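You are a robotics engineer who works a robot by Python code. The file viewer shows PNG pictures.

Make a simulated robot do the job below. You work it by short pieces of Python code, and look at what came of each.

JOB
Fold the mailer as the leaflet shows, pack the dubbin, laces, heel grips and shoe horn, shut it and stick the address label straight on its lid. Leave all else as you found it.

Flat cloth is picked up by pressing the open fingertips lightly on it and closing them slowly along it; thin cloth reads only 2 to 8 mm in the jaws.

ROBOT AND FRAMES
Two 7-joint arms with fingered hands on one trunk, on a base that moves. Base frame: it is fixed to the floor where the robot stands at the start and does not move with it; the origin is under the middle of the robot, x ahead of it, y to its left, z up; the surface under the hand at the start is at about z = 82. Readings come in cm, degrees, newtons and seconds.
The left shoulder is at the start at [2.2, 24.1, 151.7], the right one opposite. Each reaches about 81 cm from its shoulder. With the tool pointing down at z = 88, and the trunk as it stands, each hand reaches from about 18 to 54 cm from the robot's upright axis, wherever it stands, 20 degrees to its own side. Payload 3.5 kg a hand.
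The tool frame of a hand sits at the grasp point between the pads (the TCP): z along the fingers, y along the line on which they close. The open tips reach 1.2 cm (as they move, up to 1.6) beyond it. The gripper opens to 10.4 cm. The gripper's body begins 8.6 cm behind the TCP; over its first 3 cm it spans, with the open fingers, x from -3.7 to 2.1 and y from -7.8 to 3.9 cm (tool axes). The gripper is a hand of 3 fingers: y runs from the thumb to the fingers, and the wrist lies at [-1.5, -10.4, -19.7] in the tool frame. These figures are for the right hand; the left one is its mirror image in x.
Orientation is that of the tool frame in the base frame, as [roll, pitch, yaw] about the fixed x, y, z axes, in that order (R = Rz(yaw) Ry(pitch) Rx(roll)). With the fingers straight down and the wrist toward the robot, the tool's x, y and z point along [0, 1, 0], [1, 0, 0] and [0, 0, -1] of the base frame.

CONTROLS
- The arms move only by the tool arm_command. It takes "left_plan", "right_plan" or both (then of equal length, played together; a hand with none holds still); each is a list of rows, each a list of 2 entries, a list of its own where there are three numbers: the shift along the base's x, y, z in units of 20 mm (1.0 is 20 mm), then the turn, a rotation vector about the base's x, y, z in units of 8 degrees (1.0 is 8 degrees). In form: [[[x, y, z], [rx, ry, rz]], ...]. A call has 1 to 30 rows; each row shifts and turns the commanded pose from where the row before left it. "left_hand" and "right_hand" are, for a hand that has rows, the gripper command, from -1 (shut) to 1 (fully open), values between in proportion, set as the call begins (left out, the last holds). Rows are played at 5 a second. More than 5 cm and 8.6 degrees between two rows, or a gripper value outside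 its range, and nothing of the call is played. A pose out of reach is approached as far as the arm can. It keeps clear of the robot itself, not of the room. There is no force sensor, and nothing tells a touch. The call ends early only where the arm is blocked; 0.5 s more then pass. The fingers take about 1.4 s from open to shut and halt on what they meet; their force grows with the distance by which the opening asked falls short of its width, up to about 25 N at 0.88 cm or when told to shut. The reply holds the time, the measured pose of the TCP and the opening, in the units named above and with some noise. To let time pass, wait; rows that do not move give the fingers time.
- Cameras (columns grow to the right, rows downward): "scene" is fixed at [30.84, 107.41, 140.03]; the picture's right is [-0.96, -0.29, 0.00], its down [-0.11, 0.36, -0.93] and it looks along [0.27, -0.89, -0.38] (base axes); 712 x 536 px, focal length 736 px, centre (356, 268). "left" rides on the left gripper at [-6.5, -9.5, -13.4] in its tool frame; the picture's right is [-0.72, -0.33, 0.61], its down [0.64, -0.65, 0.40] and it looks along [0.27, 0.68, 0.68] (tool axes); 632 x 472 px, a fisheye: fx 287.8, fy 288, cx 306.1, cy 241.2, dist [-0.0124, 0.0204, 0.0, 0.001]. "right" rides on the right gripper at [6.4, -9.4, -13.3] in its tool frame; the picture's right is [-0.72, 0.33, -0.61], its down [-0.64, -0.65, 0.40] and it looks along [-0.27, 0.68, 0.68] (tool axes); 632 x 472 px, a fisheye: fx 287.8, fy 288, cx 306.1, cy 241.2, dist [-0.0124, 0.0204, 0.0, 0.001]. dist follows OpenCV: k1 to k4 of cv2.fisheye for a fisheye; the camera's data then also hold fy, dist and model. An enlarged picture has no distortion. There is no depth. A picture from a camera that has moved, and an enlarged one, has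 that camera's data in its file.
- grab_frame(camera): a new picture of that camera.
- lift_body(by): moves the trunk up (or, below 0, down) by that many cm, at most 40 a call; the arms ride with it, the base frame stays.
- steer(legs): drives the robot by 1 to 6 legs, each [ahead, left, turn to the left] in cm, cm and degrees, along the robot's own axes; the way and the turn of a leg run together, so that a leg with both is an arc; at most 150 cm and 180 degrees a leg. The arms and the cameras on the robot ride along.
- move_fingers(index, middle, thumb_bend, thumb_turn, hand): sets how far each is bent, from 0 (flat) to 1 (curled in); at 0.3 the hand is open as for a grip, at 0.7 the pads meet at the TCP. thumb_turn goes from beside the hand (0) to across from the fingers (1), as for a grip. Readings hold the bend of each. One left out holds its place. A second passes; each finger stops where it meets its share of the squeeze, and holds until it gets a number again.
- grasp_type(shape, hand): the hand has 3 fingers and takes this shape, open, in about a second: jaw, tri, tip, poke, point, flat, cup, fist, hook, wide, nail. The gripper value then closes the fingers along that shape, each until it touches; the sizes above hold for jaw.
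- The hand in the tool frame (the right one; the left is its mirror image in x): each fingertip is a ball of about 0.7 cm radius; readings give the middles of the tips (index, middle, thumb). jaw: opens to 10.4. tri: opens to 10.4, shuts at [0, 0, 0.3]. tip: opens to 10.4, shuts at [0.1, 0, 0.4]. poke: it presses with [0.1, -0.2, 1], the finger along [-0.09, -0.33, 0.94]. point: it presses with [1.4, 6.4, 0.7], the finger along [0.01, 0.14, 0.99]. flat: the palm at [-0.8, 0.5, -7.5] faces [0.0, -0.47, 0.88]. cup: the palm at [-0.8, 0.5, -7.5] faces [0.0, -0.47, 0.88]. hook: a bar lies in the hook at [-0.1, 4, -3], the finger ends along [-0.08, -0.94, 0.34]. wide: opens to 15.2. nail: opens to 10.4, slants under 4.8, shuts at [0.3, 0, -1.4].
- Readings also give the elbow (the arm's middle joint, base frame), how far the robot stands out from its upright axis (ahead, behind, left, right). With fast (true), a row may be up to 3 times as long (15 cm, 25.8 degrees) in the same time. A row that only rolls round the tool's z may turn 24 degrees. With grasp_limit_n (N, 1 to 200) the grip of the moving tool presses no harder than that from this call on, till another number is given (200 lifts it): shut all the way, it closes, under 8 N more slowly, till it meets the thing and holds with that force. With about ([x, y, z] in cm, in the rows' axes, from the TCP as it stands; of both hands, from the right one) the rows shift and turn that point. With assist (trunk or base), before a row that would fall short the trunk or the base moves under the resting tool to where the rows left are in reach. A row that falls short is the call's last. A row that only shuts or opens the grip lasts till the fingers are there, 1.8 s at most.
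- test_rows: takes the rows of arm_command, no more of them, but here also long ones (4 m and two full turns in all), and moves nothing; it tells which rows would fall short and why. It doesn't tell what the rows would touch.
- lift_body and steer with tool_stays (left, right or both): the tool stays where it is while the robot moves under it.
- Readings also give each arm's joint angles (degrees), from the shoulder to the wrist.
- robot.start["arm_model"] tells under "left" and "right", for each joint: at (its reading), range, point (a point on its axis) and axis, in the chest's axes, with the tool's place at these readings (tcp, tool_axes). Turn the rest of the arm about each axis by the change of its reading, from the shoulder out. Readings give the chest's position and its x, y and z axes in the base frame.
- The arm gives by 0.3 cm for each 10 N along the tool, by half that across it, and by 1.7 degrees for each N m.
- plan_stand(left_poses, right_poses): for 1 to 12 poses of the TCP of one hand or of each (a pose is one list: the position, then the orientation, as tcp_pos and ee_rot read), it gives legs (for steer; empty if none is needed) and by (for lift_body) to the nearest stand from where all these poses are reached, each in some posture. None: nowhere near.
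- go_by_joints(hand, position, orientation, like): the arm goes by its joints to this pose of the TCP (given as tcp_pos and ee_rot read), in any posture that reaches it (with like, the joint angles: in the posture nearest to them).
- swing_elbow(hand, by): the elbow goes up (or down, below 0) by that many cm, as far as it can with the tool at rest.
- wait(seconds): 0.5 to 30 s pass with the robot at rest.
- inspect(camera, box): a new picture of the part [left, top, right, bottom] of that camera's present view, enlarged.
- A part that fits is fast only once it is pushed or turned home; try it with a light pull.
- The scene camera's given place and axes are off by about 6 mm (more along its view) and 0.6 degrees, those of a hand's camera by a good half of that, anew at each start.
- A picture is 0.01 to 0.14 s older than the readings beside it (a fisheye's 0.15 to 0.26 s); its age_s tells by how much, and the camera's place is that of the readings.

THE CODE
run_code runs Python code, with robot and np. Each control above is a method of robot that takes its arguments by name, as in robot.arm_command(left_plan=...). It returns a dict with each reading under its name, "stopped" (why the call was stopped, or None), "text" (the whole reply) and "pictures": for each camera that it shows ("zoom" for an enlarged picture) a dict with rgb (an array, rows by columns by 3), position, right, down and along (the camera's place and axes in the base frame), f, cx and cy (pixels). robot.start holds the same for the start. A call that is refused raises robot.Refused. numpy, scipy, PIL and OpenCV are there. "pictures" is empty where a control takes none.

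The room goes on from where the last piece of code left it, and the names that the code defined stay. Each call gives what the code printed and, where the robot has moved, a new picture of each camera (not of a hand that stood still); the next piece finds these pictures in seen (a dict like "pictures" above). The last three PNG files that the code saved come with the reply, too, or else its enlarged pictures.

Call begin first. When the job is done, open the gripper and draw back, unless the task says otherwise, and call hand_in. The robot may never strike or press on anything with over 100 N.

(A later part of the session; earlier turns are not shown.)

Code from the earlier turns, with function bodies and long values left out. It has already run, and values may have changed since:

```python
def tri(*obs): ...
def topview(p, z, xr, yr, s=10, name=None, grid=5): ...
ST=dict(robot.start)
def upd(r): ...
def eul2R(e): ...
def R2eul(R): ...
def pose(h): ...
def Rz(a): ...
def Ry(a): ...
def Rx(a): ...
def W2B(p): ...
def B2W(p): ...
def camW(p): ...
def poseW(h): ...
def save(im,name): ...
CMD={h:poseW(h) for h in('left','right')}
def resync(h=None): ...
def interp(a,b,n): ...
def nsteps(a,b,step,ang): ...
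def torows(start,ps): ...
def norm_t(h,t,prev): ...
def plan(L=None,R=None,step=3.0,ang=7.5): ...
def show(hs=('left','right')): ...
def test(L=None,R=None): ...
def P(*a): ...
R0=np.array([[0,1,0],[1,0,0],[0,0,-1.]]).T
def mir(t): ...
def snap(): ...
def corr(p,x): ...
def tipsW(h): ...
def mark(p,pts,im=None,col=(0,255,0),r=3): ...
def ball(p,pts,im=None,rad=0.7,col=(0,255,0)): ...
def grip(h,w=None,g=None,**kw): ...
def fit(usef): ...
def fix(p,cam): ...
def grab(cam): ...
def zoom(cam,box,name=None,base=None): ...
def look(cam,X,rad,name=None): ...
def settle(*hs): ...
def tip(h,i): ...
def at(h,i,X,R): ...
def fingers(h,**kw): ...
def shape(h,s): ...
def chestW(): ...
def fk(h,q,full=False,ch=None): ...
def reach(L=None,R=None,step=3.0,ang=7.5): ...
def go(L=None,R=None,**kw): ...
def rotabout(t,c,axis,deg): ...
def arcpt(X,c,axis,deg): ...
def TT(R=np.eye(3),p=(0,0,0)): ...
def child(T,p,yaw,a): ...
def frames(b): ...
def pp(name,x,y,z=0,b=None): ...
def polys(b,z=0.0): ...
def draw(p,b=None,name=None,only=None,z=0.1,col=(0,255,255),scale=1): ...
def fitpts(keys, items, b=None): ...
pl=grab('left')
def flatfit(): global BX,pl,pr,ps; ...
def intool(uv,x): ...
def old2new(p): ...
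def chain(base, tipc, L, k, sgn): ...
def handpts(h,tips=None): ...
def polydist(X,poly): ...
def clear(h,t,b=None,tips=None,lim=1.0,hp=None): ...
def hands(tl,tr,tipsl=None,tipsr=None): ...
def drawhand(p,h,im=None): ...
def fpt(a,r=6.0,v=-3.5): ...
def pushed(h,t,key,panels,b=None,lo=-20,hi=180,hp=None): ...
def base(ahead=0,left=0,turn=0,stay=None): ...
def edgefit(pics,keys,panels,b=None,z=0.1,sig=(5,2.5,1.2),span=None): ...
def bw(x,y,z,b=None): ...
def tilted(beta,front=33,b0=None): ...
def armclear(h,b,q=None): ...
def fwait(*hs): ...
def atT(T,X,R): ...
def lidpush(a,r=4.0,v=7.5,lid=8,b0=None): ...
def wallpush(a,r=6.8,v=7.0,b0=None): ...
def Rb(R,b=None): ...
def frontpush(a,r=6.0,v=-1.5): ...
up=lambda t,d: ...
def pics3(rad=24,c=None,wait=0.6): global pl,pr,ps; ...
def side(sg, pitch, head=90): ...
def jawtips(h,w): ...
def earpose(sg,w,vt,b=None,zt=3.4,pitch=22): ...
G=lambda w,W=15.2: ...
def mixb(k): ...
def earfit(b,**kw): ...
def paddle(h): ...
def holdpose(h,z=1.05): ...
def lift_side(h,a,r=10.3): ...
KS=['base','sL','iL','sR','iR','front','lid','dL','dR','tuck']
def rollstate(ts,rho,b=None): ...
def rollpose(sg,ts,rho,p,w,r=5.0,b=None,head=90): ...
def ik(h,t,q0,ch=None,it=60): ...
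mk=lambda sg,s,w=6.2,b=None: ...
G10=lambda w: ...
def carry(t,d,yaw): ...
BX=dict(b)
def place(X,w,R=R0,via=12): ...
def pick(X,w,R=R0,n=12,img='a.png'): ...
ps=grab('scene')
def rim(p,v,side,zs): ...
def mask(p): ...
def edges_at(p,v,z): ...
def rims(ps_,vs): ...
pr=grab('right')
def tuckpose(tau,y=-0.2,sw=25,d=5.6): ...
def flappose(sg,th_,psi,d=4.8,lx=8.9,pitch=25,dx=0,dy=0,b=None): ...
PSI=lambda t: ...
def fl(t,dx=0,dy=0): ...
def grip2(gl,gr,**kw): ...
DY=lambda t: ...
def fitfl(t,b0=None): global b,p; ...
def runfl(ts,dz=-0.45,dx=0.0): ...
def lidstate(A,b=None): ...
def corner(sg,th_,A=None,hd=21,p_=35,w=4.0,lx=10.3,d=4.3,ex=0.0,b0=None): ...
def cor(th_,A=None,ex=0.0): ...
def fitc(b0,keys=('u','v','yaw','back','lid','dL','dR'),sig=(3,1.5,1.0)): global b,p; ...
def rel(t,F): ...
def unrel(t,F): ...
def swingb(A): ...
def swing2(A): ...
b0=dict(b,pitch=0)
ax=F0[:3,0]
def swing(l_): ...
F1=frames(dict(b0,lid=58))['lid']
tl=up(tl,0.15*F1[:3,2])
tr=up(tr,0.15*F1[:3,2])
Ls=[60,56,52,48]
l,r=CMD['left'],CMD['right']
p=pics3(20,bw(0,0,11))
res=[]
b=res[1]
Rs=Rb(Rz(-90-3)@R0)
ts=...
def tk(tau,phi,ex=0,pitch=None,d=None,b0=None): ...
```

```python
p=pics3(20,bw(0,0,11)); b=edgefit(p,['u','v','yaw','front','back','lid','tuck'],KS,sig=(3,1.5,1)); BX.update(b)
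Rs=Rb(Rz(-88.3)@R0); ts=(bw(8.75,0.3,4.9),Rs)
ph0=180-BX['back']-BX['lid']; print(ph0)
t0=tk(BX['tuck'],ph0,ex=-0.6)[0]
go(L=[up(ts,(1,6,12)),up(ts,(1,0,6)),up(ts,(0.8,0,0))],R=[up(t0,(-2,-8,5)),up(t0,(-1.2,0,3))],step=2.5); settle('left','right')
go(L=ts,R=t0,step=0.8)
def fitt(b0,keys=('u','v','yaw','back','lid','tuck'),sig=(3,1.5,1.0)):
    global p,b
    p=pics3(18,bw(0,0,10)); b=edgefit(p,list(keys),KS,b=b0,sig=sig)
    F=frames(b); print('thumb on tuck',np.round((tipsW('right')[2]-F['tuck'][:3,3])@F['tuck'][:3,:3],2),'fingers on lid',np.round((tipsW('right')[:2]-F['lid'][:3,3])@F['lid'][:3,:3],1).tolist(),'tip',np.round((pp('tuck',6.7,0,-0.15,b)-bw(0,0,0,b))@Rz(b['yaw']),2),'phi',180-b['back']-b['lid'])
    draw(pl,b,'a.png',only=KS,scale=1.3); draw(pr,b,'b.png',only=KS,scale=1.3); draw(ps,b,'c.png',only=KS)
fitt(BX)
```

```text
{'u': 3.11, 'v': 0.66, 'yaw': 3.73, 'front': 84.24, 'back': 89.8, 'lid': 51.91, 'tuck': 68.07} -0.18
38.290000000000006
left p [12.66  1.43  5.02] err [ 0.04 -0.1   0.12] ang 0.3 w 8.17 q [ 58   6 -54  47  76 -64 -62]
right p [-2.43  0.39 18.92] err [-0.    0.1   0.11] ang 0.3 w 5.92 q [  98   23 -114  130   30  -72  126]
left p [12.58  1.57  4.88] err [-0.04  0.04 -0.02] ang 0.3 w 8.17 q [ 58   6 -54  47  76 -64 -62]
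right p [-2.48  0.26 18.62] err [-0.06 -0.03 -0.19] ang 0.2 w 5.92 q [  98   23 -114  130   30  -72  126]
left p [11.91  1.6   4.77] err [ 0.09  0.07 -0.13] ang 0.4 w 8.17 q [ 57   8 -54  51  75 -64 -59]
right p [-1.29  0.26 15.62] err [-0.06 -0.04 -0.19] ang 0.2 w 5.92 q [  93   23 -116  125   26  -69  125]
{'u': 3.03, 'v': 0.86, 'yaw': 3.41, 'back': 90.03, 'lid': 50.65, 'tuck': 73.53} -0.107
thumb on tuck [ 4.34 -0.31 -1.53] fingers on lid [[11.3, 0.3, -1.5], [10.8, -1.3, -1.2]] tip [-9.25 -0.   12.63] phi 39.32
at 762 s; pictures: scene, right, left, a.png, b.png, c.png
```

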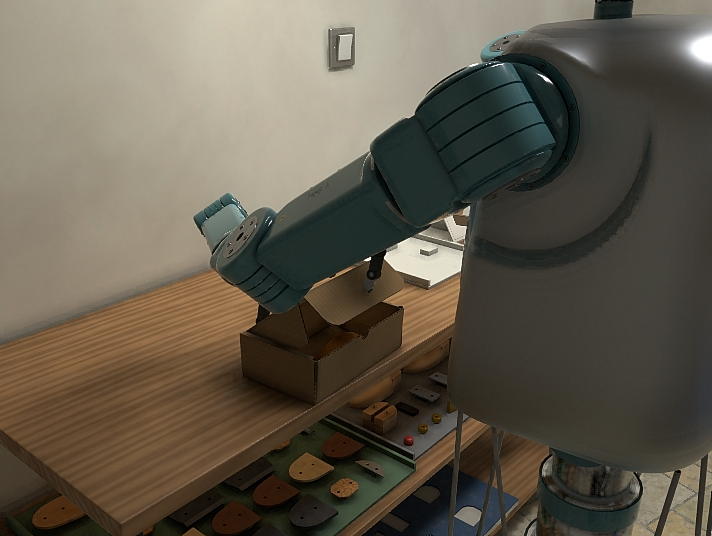

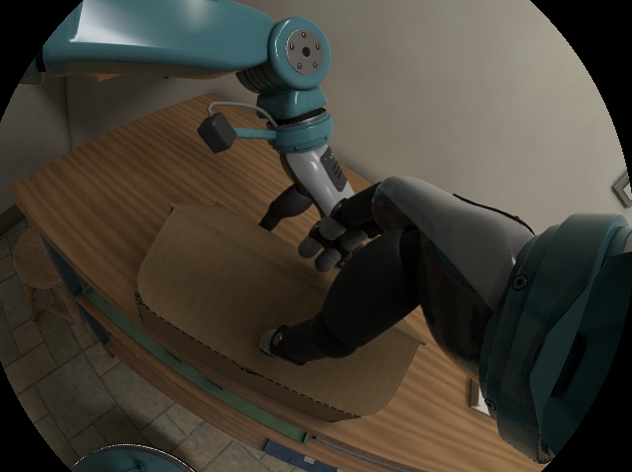

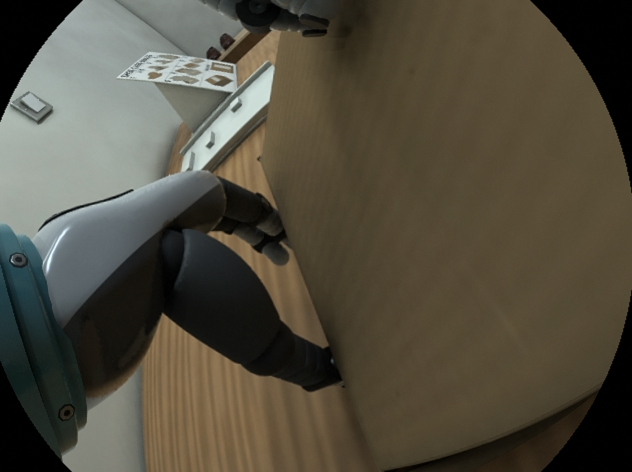

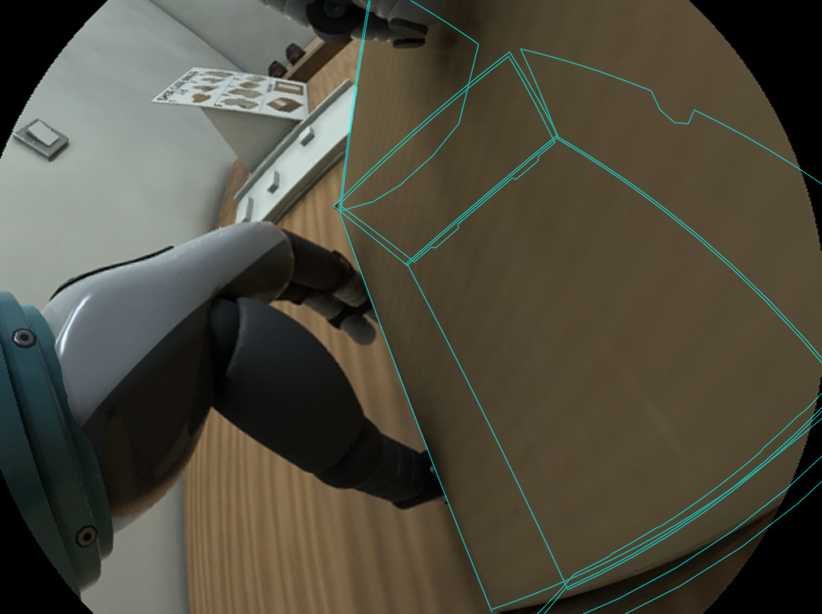

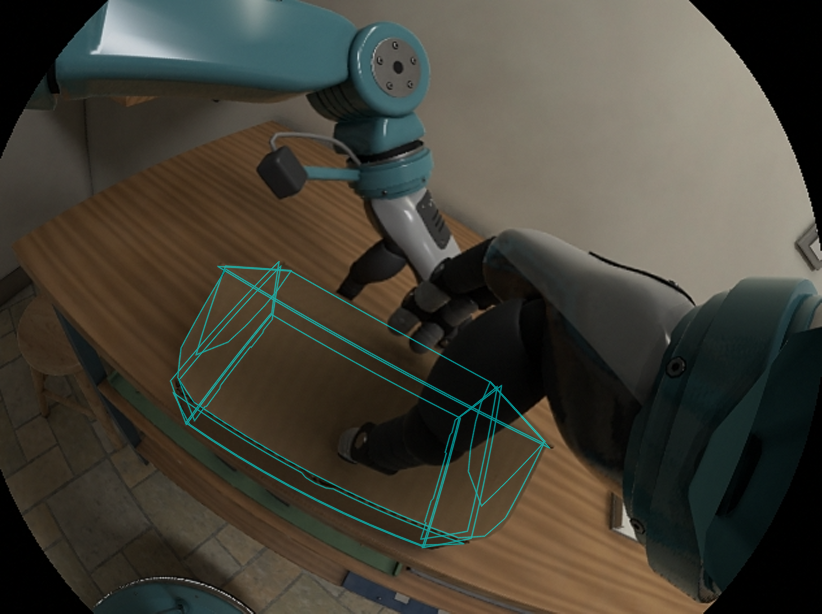

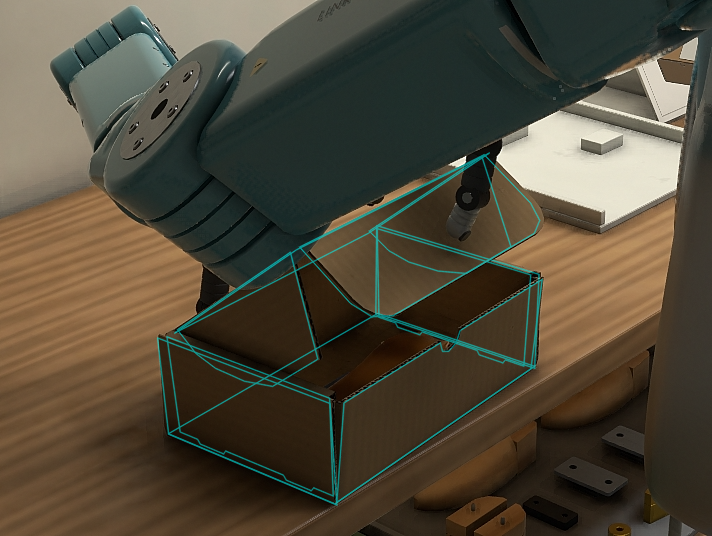

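```python
BX.update(u=3.08,v=0.7,yaw=3.6,back=90,lid=51,tuck=72.5)
S=[(72.5,39,0),(76,39,0.15),(82,38.5,0.3),(90,38,0.45),(98,37.5,0.55),(106,37,0.65)]
go(R=[tk(*s)[0] for s in S],step=0.6,ang=4)
fitt(dict(BX,tuck=103,lid=54))
```

```text
right p [ 0.61  0.41 13.96] err [-0.24 -0.07 -0.02] ang 0.5 w 5.92 q [  85   19 -124  123   -3  -82  132]
{'u': 3.47, 'v': 0.67, 'yaw': 2.64, 'back': 90.74, 'lid': 52.27, 'tuck': 103.59} -0.135
thumb on tuck [ 4.22 -0.1  -0.55] fingers on lid [[9.8, 0.6, -2.3], [9.3, -1.0, -2.2]] tip [-6.86 -0.    9.73] phi 36.99
at 765 s; pictures: scene, right, a.png, b.png, c.png
```

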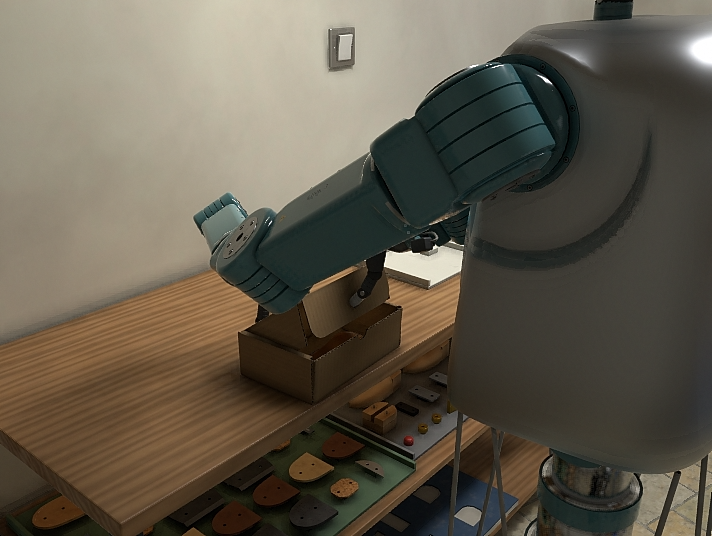

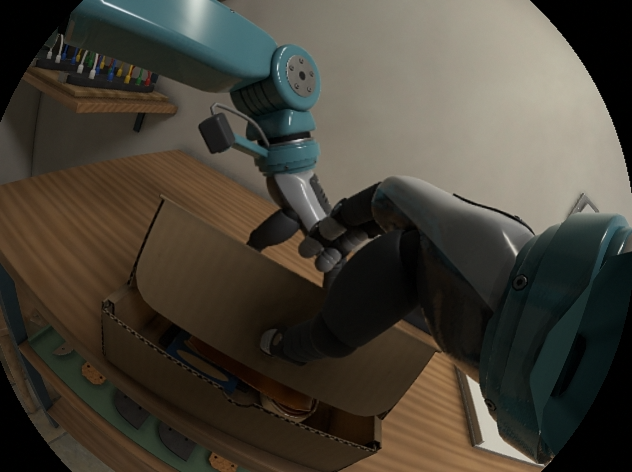

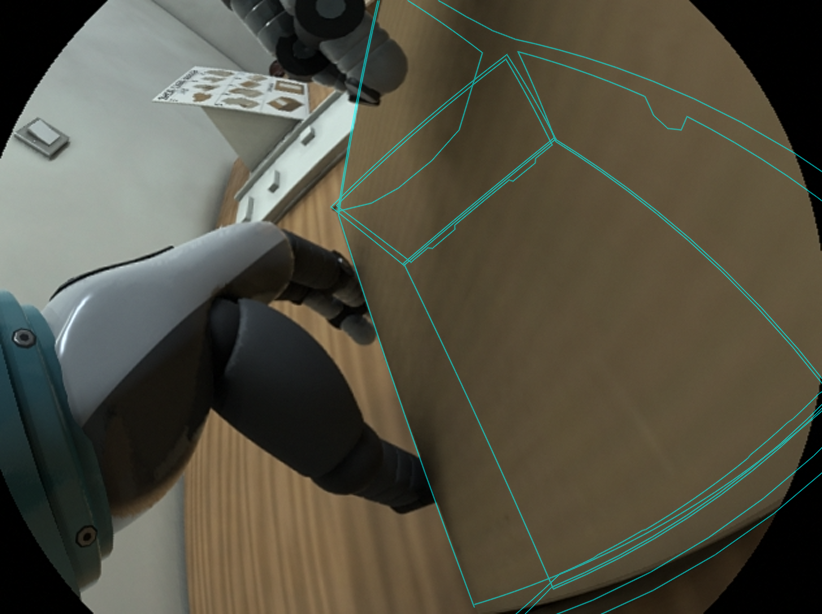

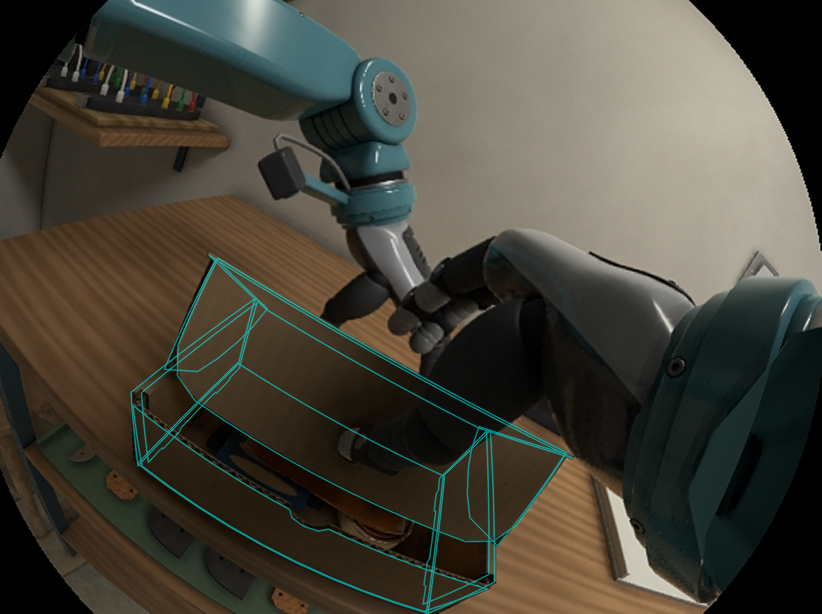

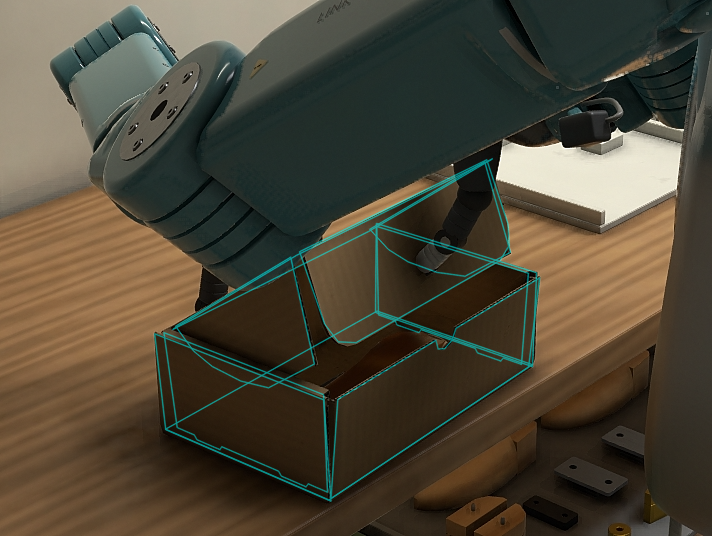

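```python
S=[(106,35,0.75),(106,32,0.78),(106,29,0.8),(106,26,0.8)]
go(R=[tk(*s)[0] for s in S],step=0.6,ang=4)
fitt(dict(b,tuck=104,lid=b['lid']+11))
look('scene',bw(-7,0,8),10,'a.png');
```

```text
right p [ 0.04  0.39 11.95] err [-0.03 -0.04  0.05] ang 0.4 w 5.87 q [  78   19 -126  120  -17  -86  131]
{'u': 3.53, 'v': 0.67, 'yaw': 2.8, 'back': 90.92, 'lid': 61.91, 'tuck': 106.4} -0.122
thumb on tuck [ 4.18 -0.11 -0.51] fingers on lid [[9.3, 0.6, -2.2], [8.8, -1.0, -2.0]] tip [-6.76 -0.    7.25] phi 27.17
at 768 s; pictures: scene, right, left, b.png, c.png, a.png
```

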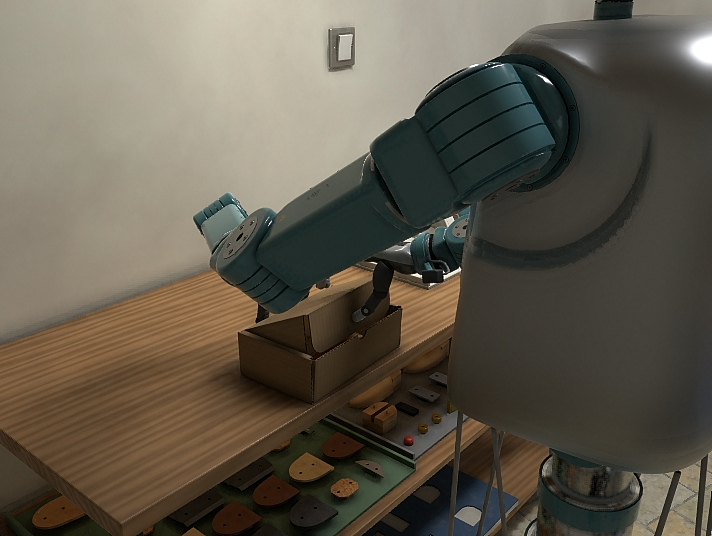

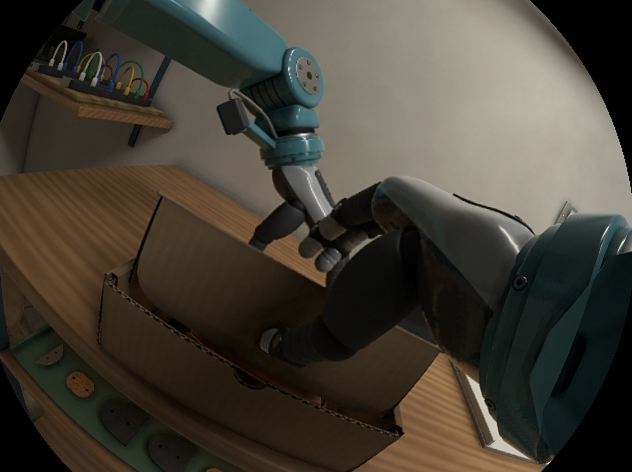

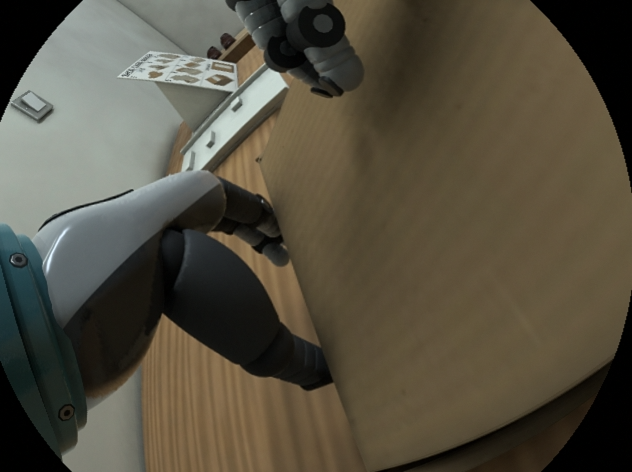

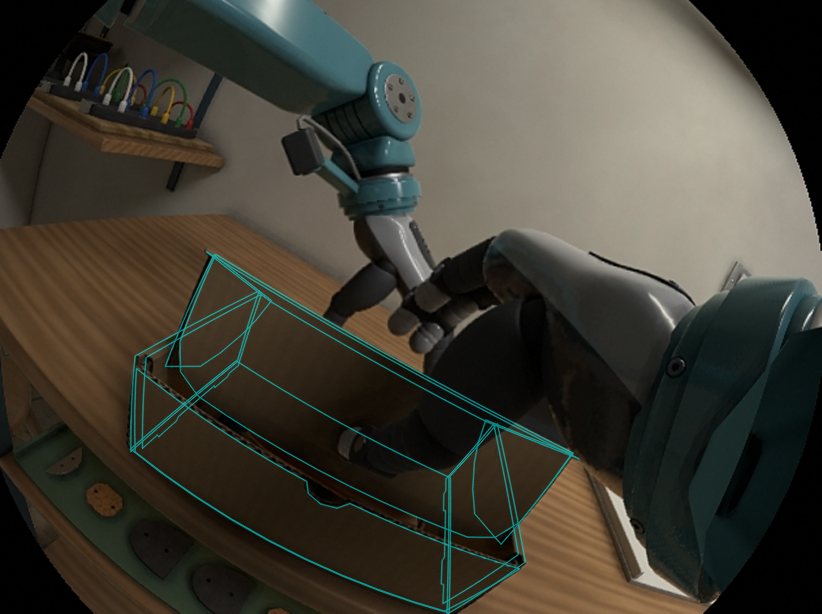

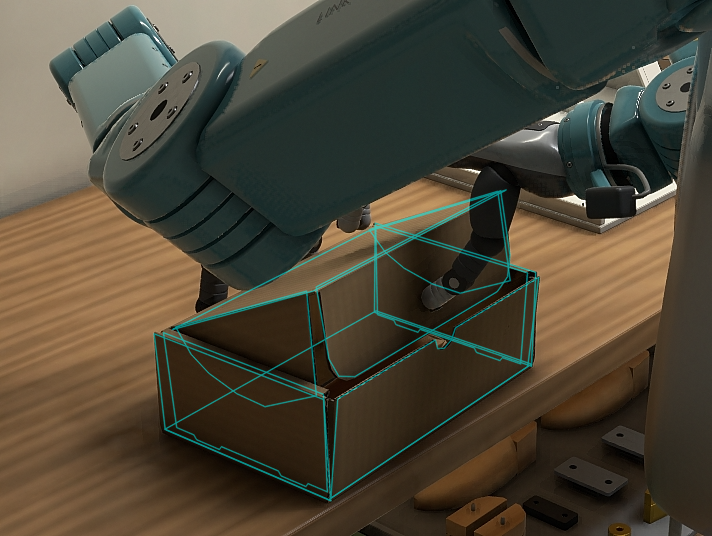

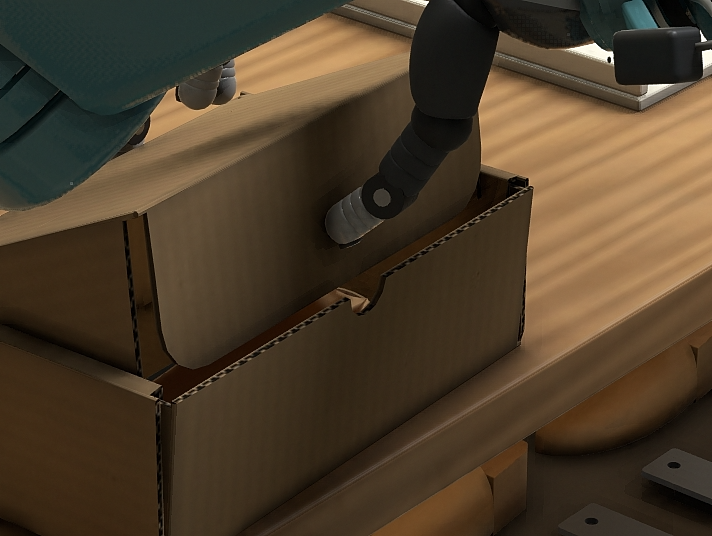

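```python
S=[(106,23,0.8),(105,20.5,0.8),(104,18.5,0.75)]
go(R=[tk(*s)[0] for s in S],step=0.6,ang=4)
fitt(dict(b,tuck=104,lid=b['lid']+7.5))
F=frames(b)['lid']; tw=tipsW('right'); gap=-((tw[:2]-F[:3,3])@F[:3,:3])[:,2].max()-0.85; print('gap',gap)
axv=Rb(P(0,1,0),b); ang_=np.degrees((gap-0.05)/np.linalg.norm((tw[1]-tw[2])[[0,2]])/0.8); print(ang_)
t=rotabout(CMD['right'],tw[2],axv,ang_); T_=np.array(ST['right_fingertips'])@t[1].T+t[0]+(poseW('right')[0]-CMD['right'][0]); print(np.round((T_-F[:3,3])@F[:3,:3],2))
look('scene',bw(-7,0,8),10,'a.png');
```

```text
right p [-0.44  0.36 10.42] err [-0.02 -0.04  0.05] ang 0.4 w 6.02 q [  71   19 -126  117  -24  -88  130]
{'u': 3.46, 'v': 0.65, 'yaw': 2.66, 'back': 90.96, 'lid': 67.33, 'tuck': 110.58} -0.12
thumb on tuck [ 4.46 -0.1  -0.76] fingers on lid [[9.0, 0.6, -1.7], [8.5, -1.0, -1.5]] tip [-6.19 -0.    5.89] phi 21.710000000000008
gap 0.6197229087157466
5.442743361328044
[[ 8.47  0.58 -1.28]
 [ 8.01 -1.   -1.02]
 [13.09 -0.09  4.45]]
at 770 s; pictures: scene, right, b.png, c.png, a.png
```

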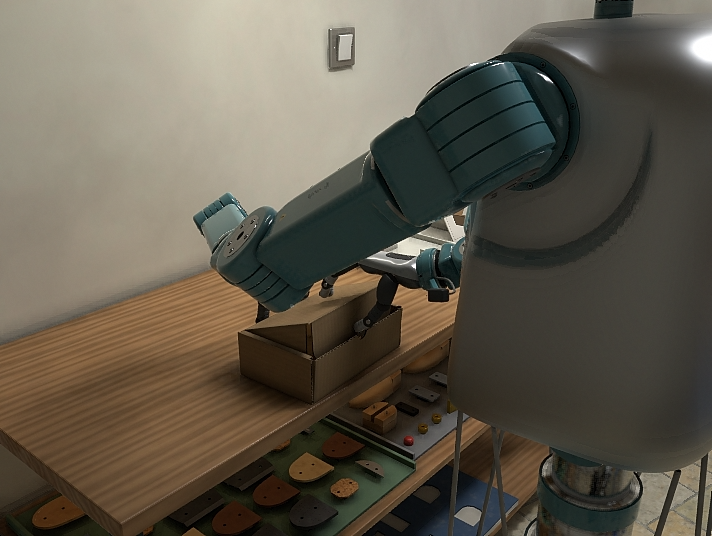

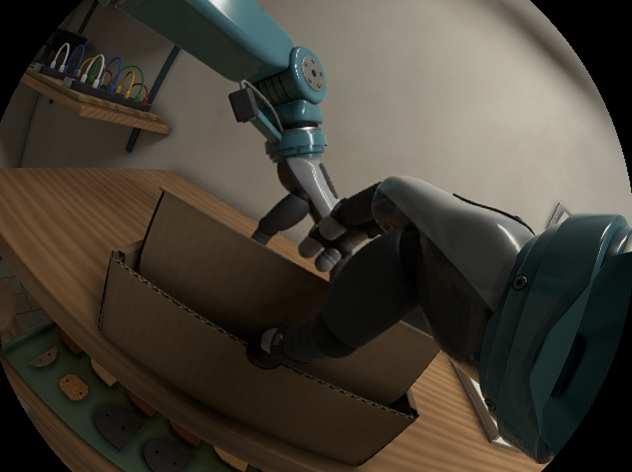

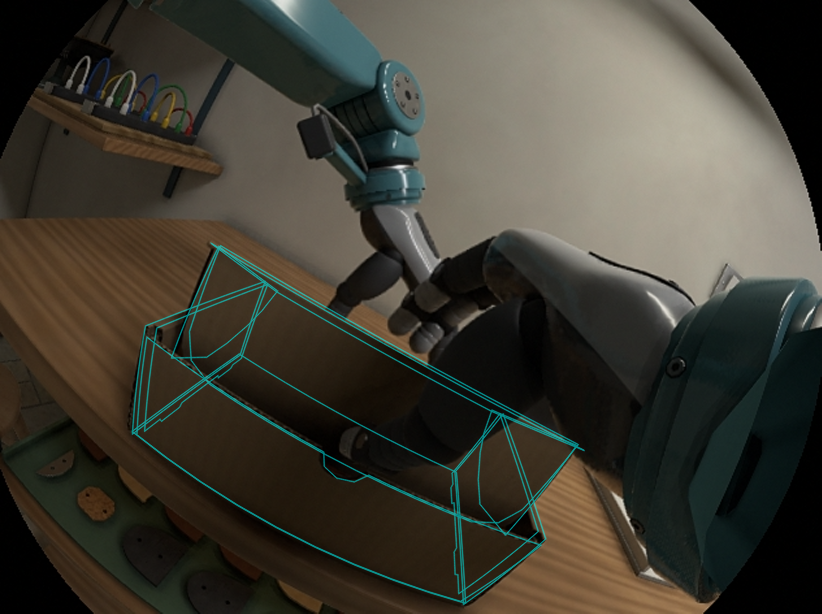

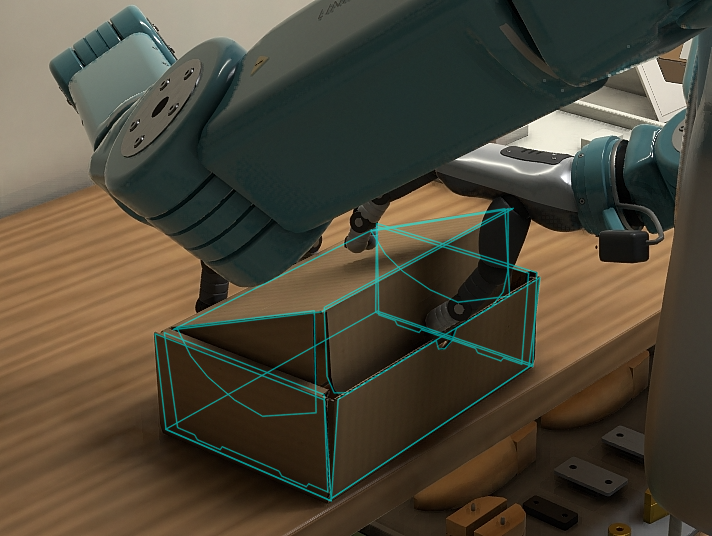

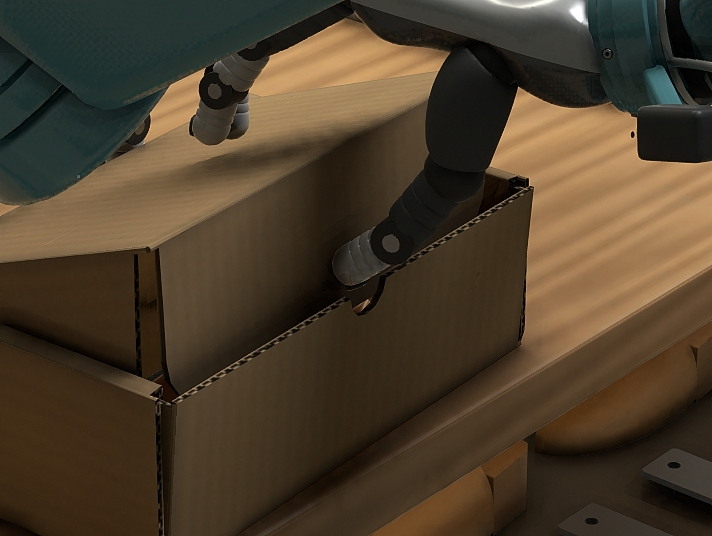

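```python
t=rotabout(CMD['right'],tw[2],axv,7); dl=F[:3,0]
t2=up(t,1.9*dl)
go(R=[t,t2],step=0.5,ang=3)
fitt(dict(b,tuck=98),keys=('u','v','yaw','front','back','lid','tuck'))
look('scene',bw(-7,0,8),12,'a.png');
```

```text
right p [-1.98  0.37 10.7 ] err [-0.04  0.05 -0.01] ang 0.2 w 5.99 q [  73   21 -124  122  -17  -86  128]
{'u': 3.32, 'v': 0.87, 'yaw': 2.76, 'front': 83.93, 'back': 90.96, 'lid': 66.95, 'tuck': 108.62} -0.108
thumb on tuck [ 4.11 -0.19 -2.42] fingers on lid [[10.1, 0.5, -1.0], [9.6, -1.2, -0.7]] tip [-6.43  0.    6.  ] phi 22.090000000000003
at 772 s; pictures: scene, right, b.png, c.png, a.png
```

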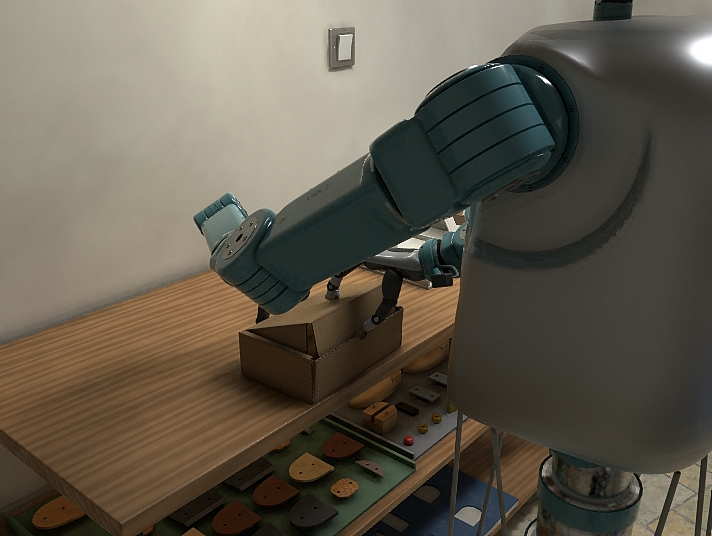

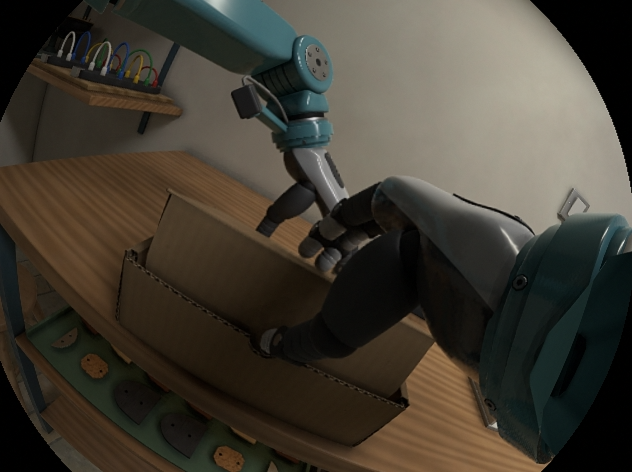

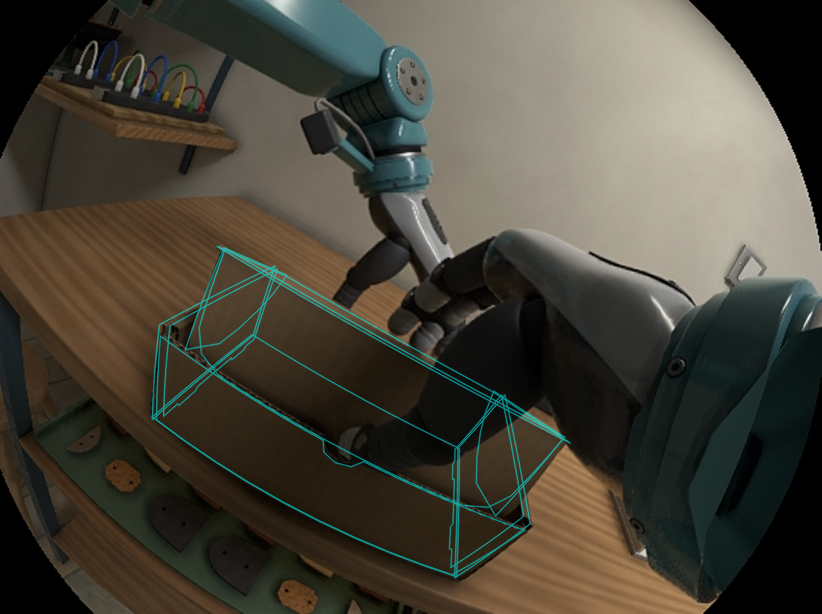

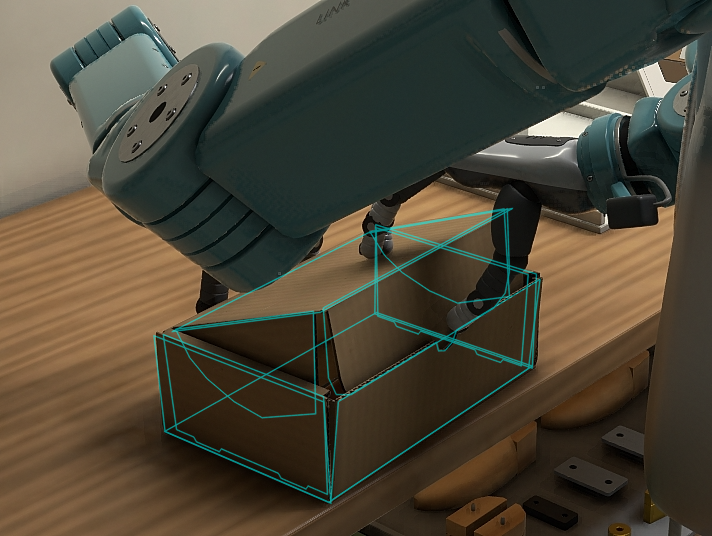

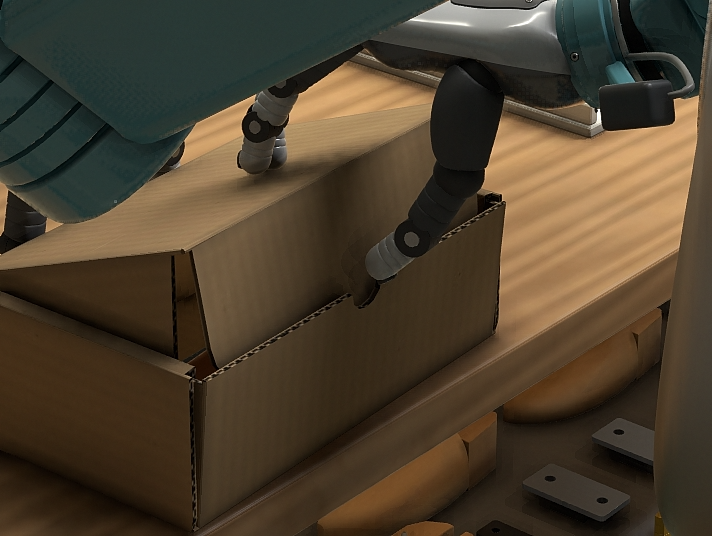

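```python
b0=dict(b); F0=frames(b0)['lid']; tw=tipsW('right'); pv=tw[1]
t=rotabout(CMD['right'],pv,axv,24); go(R=t,step=0.8,ang=4)
pl_=F0[:3,:3].T@(pv-F0[:3,3]); print(pl_)
def press(phi):
    F=frames(dict(b0,lid=180-phi-b0['back']))['lid']; return up(t,F[:3,:3]@pl_+F[:3,3]-pv)
print(clear('right',press(0),dict(b0,lid=90-1,tuck=90),lim=1.5))
go(R=[press(x) for x in (18,14,10,6,3)],step=0.5)
fitt(dict(b0,lid=85,tuck=93),keys=('u','v','yaw','front','back','lid'))
look('scene',bw(-3,0,7),12,'a.png');
```

```text
right p [-2.02  0.31 12.29] err [-0.01 -0.01 -0.02] ang 0.3 w 6.07 q [  83   25 -113  123   20  -70  121]
[ 9.57 -1.18 -0.7 ]
{'lid': ('m3', 0.0)}
right p [-2.74  0.17  9.28] err [ 0.19 -0.1   0.02] ang 0.3 w 5.97 q [  79   24 -116  120   14  -69  123]
{'u': 2.88, 'v': 0.97, 'yaw': 2.38, 'front': 86.43, 'back': 88.98, 'lid': 89.04} -0.116
thumb on tuck [-0.95 -0.54 -2.76] fingers on lid [[9.3, 0.2, -1.5], [9.4, -1.4, -0.9]] tip [-6.67 -0.    1.21] phi 1.9799999999999898
at 777 s; pictures: scene, right, b.png, c.png, a.png
```

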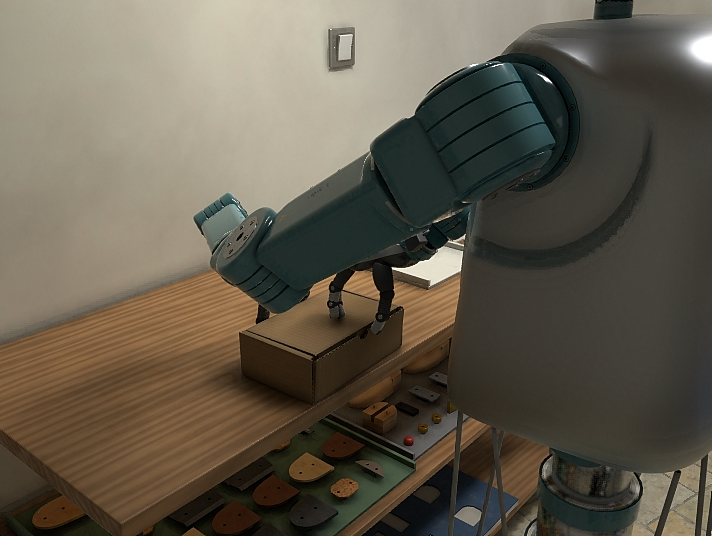

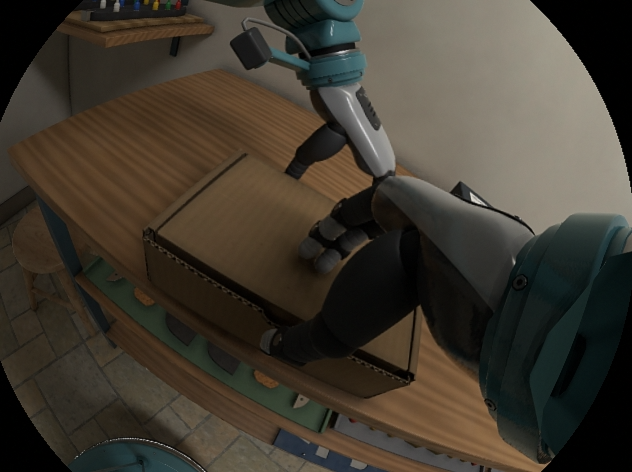

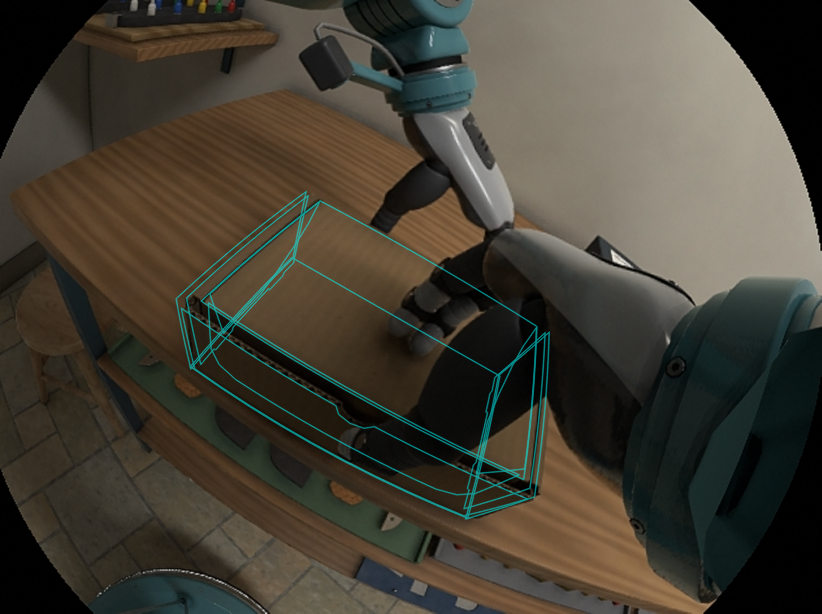

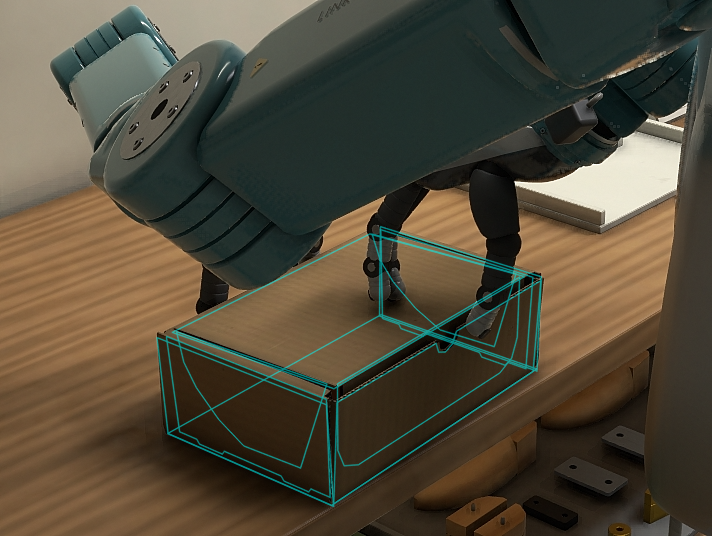

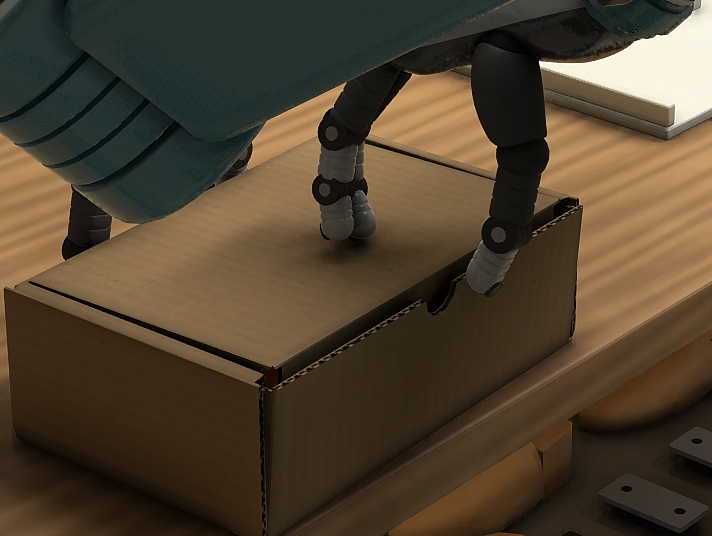

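```python
go(R=[press(1),press(-1)],step=0.3); upd(robot.wait(seconds=0.6)); show(['right'])
look('scene',bw(-3,0,7),12,'a.png')
go(R=[press(2),up(press(6),(0,0,1)),up(press(6),(-3,-3,6))],step=0.7); upd(robot.wait(seconds=3))
look('scene',bw(-3,0,7),12,'b.png'); look('right',bw(-3,0,7),14,'c.png');
```

```text
right p [-2.96  0.11  8.68] err [ 0.02 -0.16  0.08] ang 0.4 w 6.01 q [  78   24 -116  120   13  -69  123]
right p [-2.96  0.14  8.66] err [ 0.02 -0.13  0.06] ang 0.5 w 6.07 q [  78   24 -116  120   13  -69  123]
right p [-5.7  -2.83 15.67] err [ 0.15 -0.11 -0.09] ang 0.2 w 6.07 q [  87   31 -113  136   21  -77  122]
at 785 s; pictures: scene, right, a.png, b.png, c.png
```

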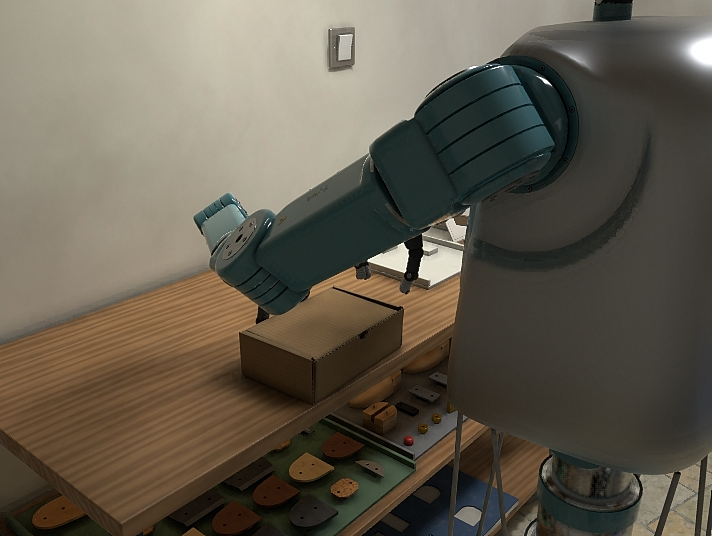

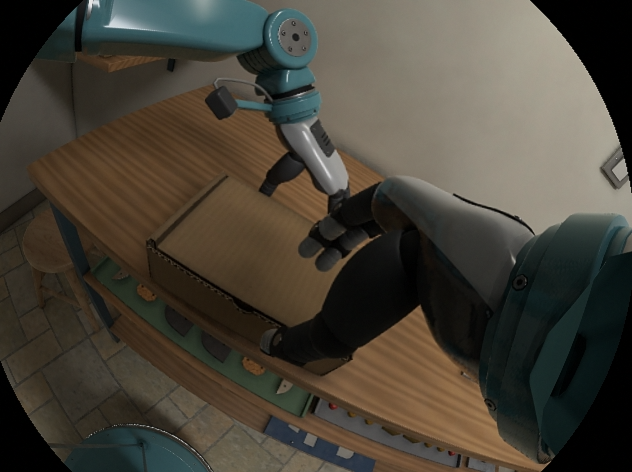

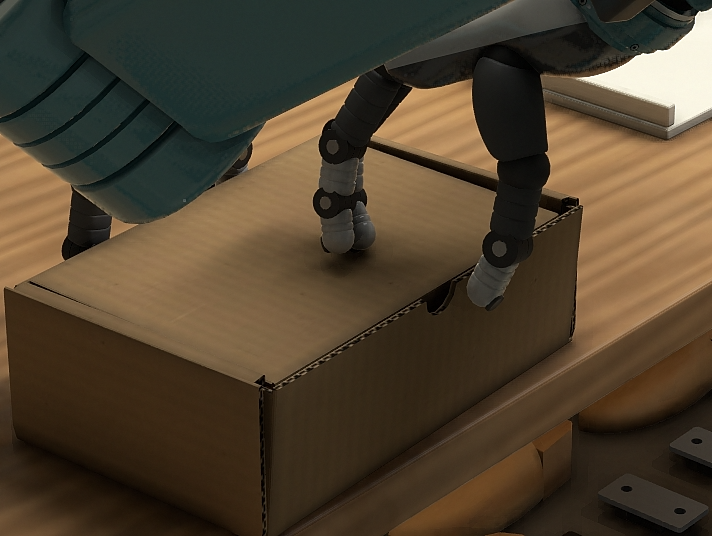

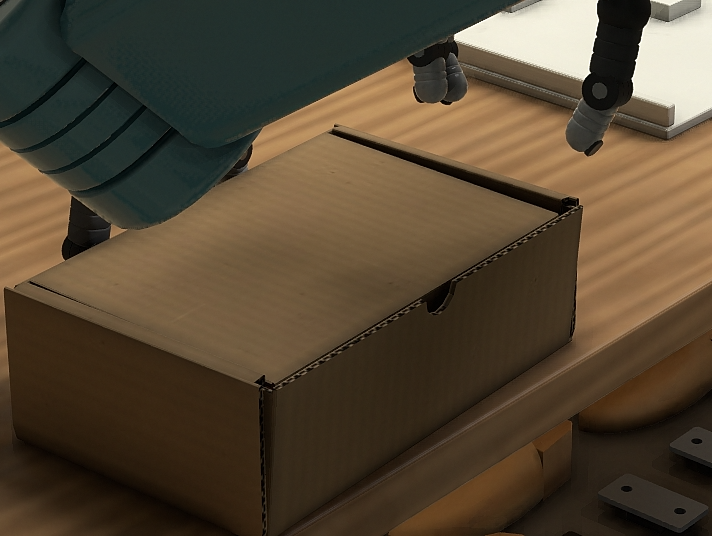

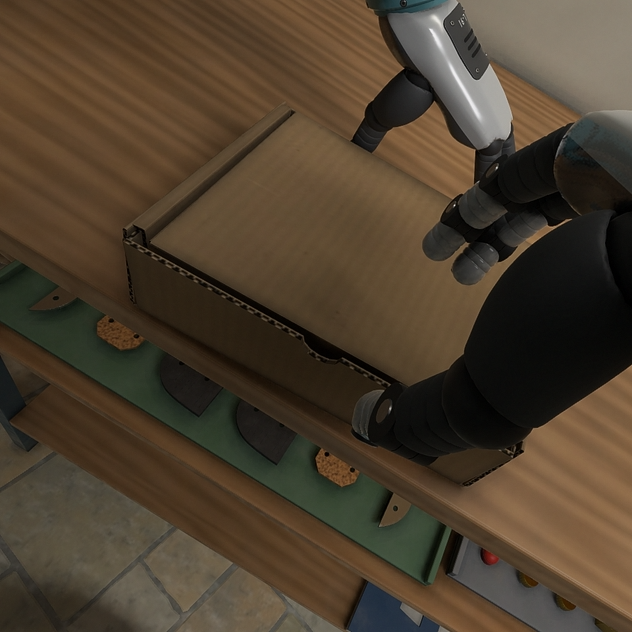

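```python
BX.update(u=3.2,v=0.68,yaw=2.7,back=90.3,lid=90.7,tuck=90,front=85)
BN=dict(BX,u=4.7,yaw=0.0)
ts2=(bw(8.4,0.3,4.9,BN),Rz(-87.3)@R0)
Rp=Ry(-30)@Rx(18)@R0; T3=tip('right',2)
pp0=atT(T3,P(-5.9,-1.7,6.3),Rp); pp1=atT(T3,bw(-7.55,-2.3,6.3,BN),Rp)
print(clear('right',pp0,lim=1.5),clear('right',pp1,BN,lim=1.5),hands(ts2,pp1))
print(reach(ts2,[up(pp0,(-0.5,0,5)),pp0,pp1])[:300])
go(L=ts2,R=up(pp0,(-0.5,0,5)),step=1.5); go(R=pp0,step=1.5); go(R=pp1,step=0.5); upd(robot.wait(seconds=0.6)); show()
look('scene',bw(-3,0,5),13,'a.png')
go(R=[up(pp1,(-2,0,0)),up(pp1,(-3,-2,6))],step=0.8); upd(robot.wait(seconds=1))
look('scene',bw(-3,0,5),13,'b.png'); look('right',bw(-3,0,7),14,'c.png');
```

```text
{'front': ('t3', 0.6)} {'front': ('t3', -0.7), 'lid': ('t3', 0.3), 'tuck': ('t3', -0.2)} ('palm', 'm2', 6.2)
every row is in reach
left fingertips at the last pose, as now bent (base frame): [[74.1, 1.7, 86.4], [75.6, 1.0, 86.4], [77.8, 10.3, 86.5]]
right fingertips at the last pose, as now bent (base frame): [[66.6, 7.5, 92.1], [66.3, 5.9, 91.6], [60.4, 9.4, 88.2]]
left p [12.96  0.94  4.81] err [-0.14 -0.04 -0.09] ang 0.4 w 8.12 q [ 60   3 -54  40  77 -65 -67]
right p [-3.18 -1.84 13.34] err [ 0.06 -0.03 -0.09] ang 0.4 w 6.06 q [  74   21 -124  128  -18  -97  128]
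right p [-2.56 -1.89  8.23] err [ 0.18 -0.08 -0.2 ] ang 0.5 w 6.06 q [  66   22 -124  119  -25  -90  128]
right p [ 0.35 -1.77  8.38] err [ 0.04 -0.04 -0.05] ang 0.7 w 6.23 q [  69   23 -122  115  -22  -85  129]
left p [13.12  0.98  4.7 ] err [ 0.02 -0.   -0.2 ] ang 0.9 w 8.06 q [ 60   3 -53  40  77 -65 -67]
right p [ 0.33 -1.76  8.35] err [ 0.02 -0.04 -0.08] ang 0.7 w 6.19 q [  69   23 -122  115  -22  -85  129]
right p [-2.65 -3.85 14.41] err [ 0.03 -0.13 -0.02] ang 0.5 w 6.0 q [  73   28 -122  132  -20  -93  124]
at 794 s; pictures: scene, right, left, a.png, b.png, c.png
```

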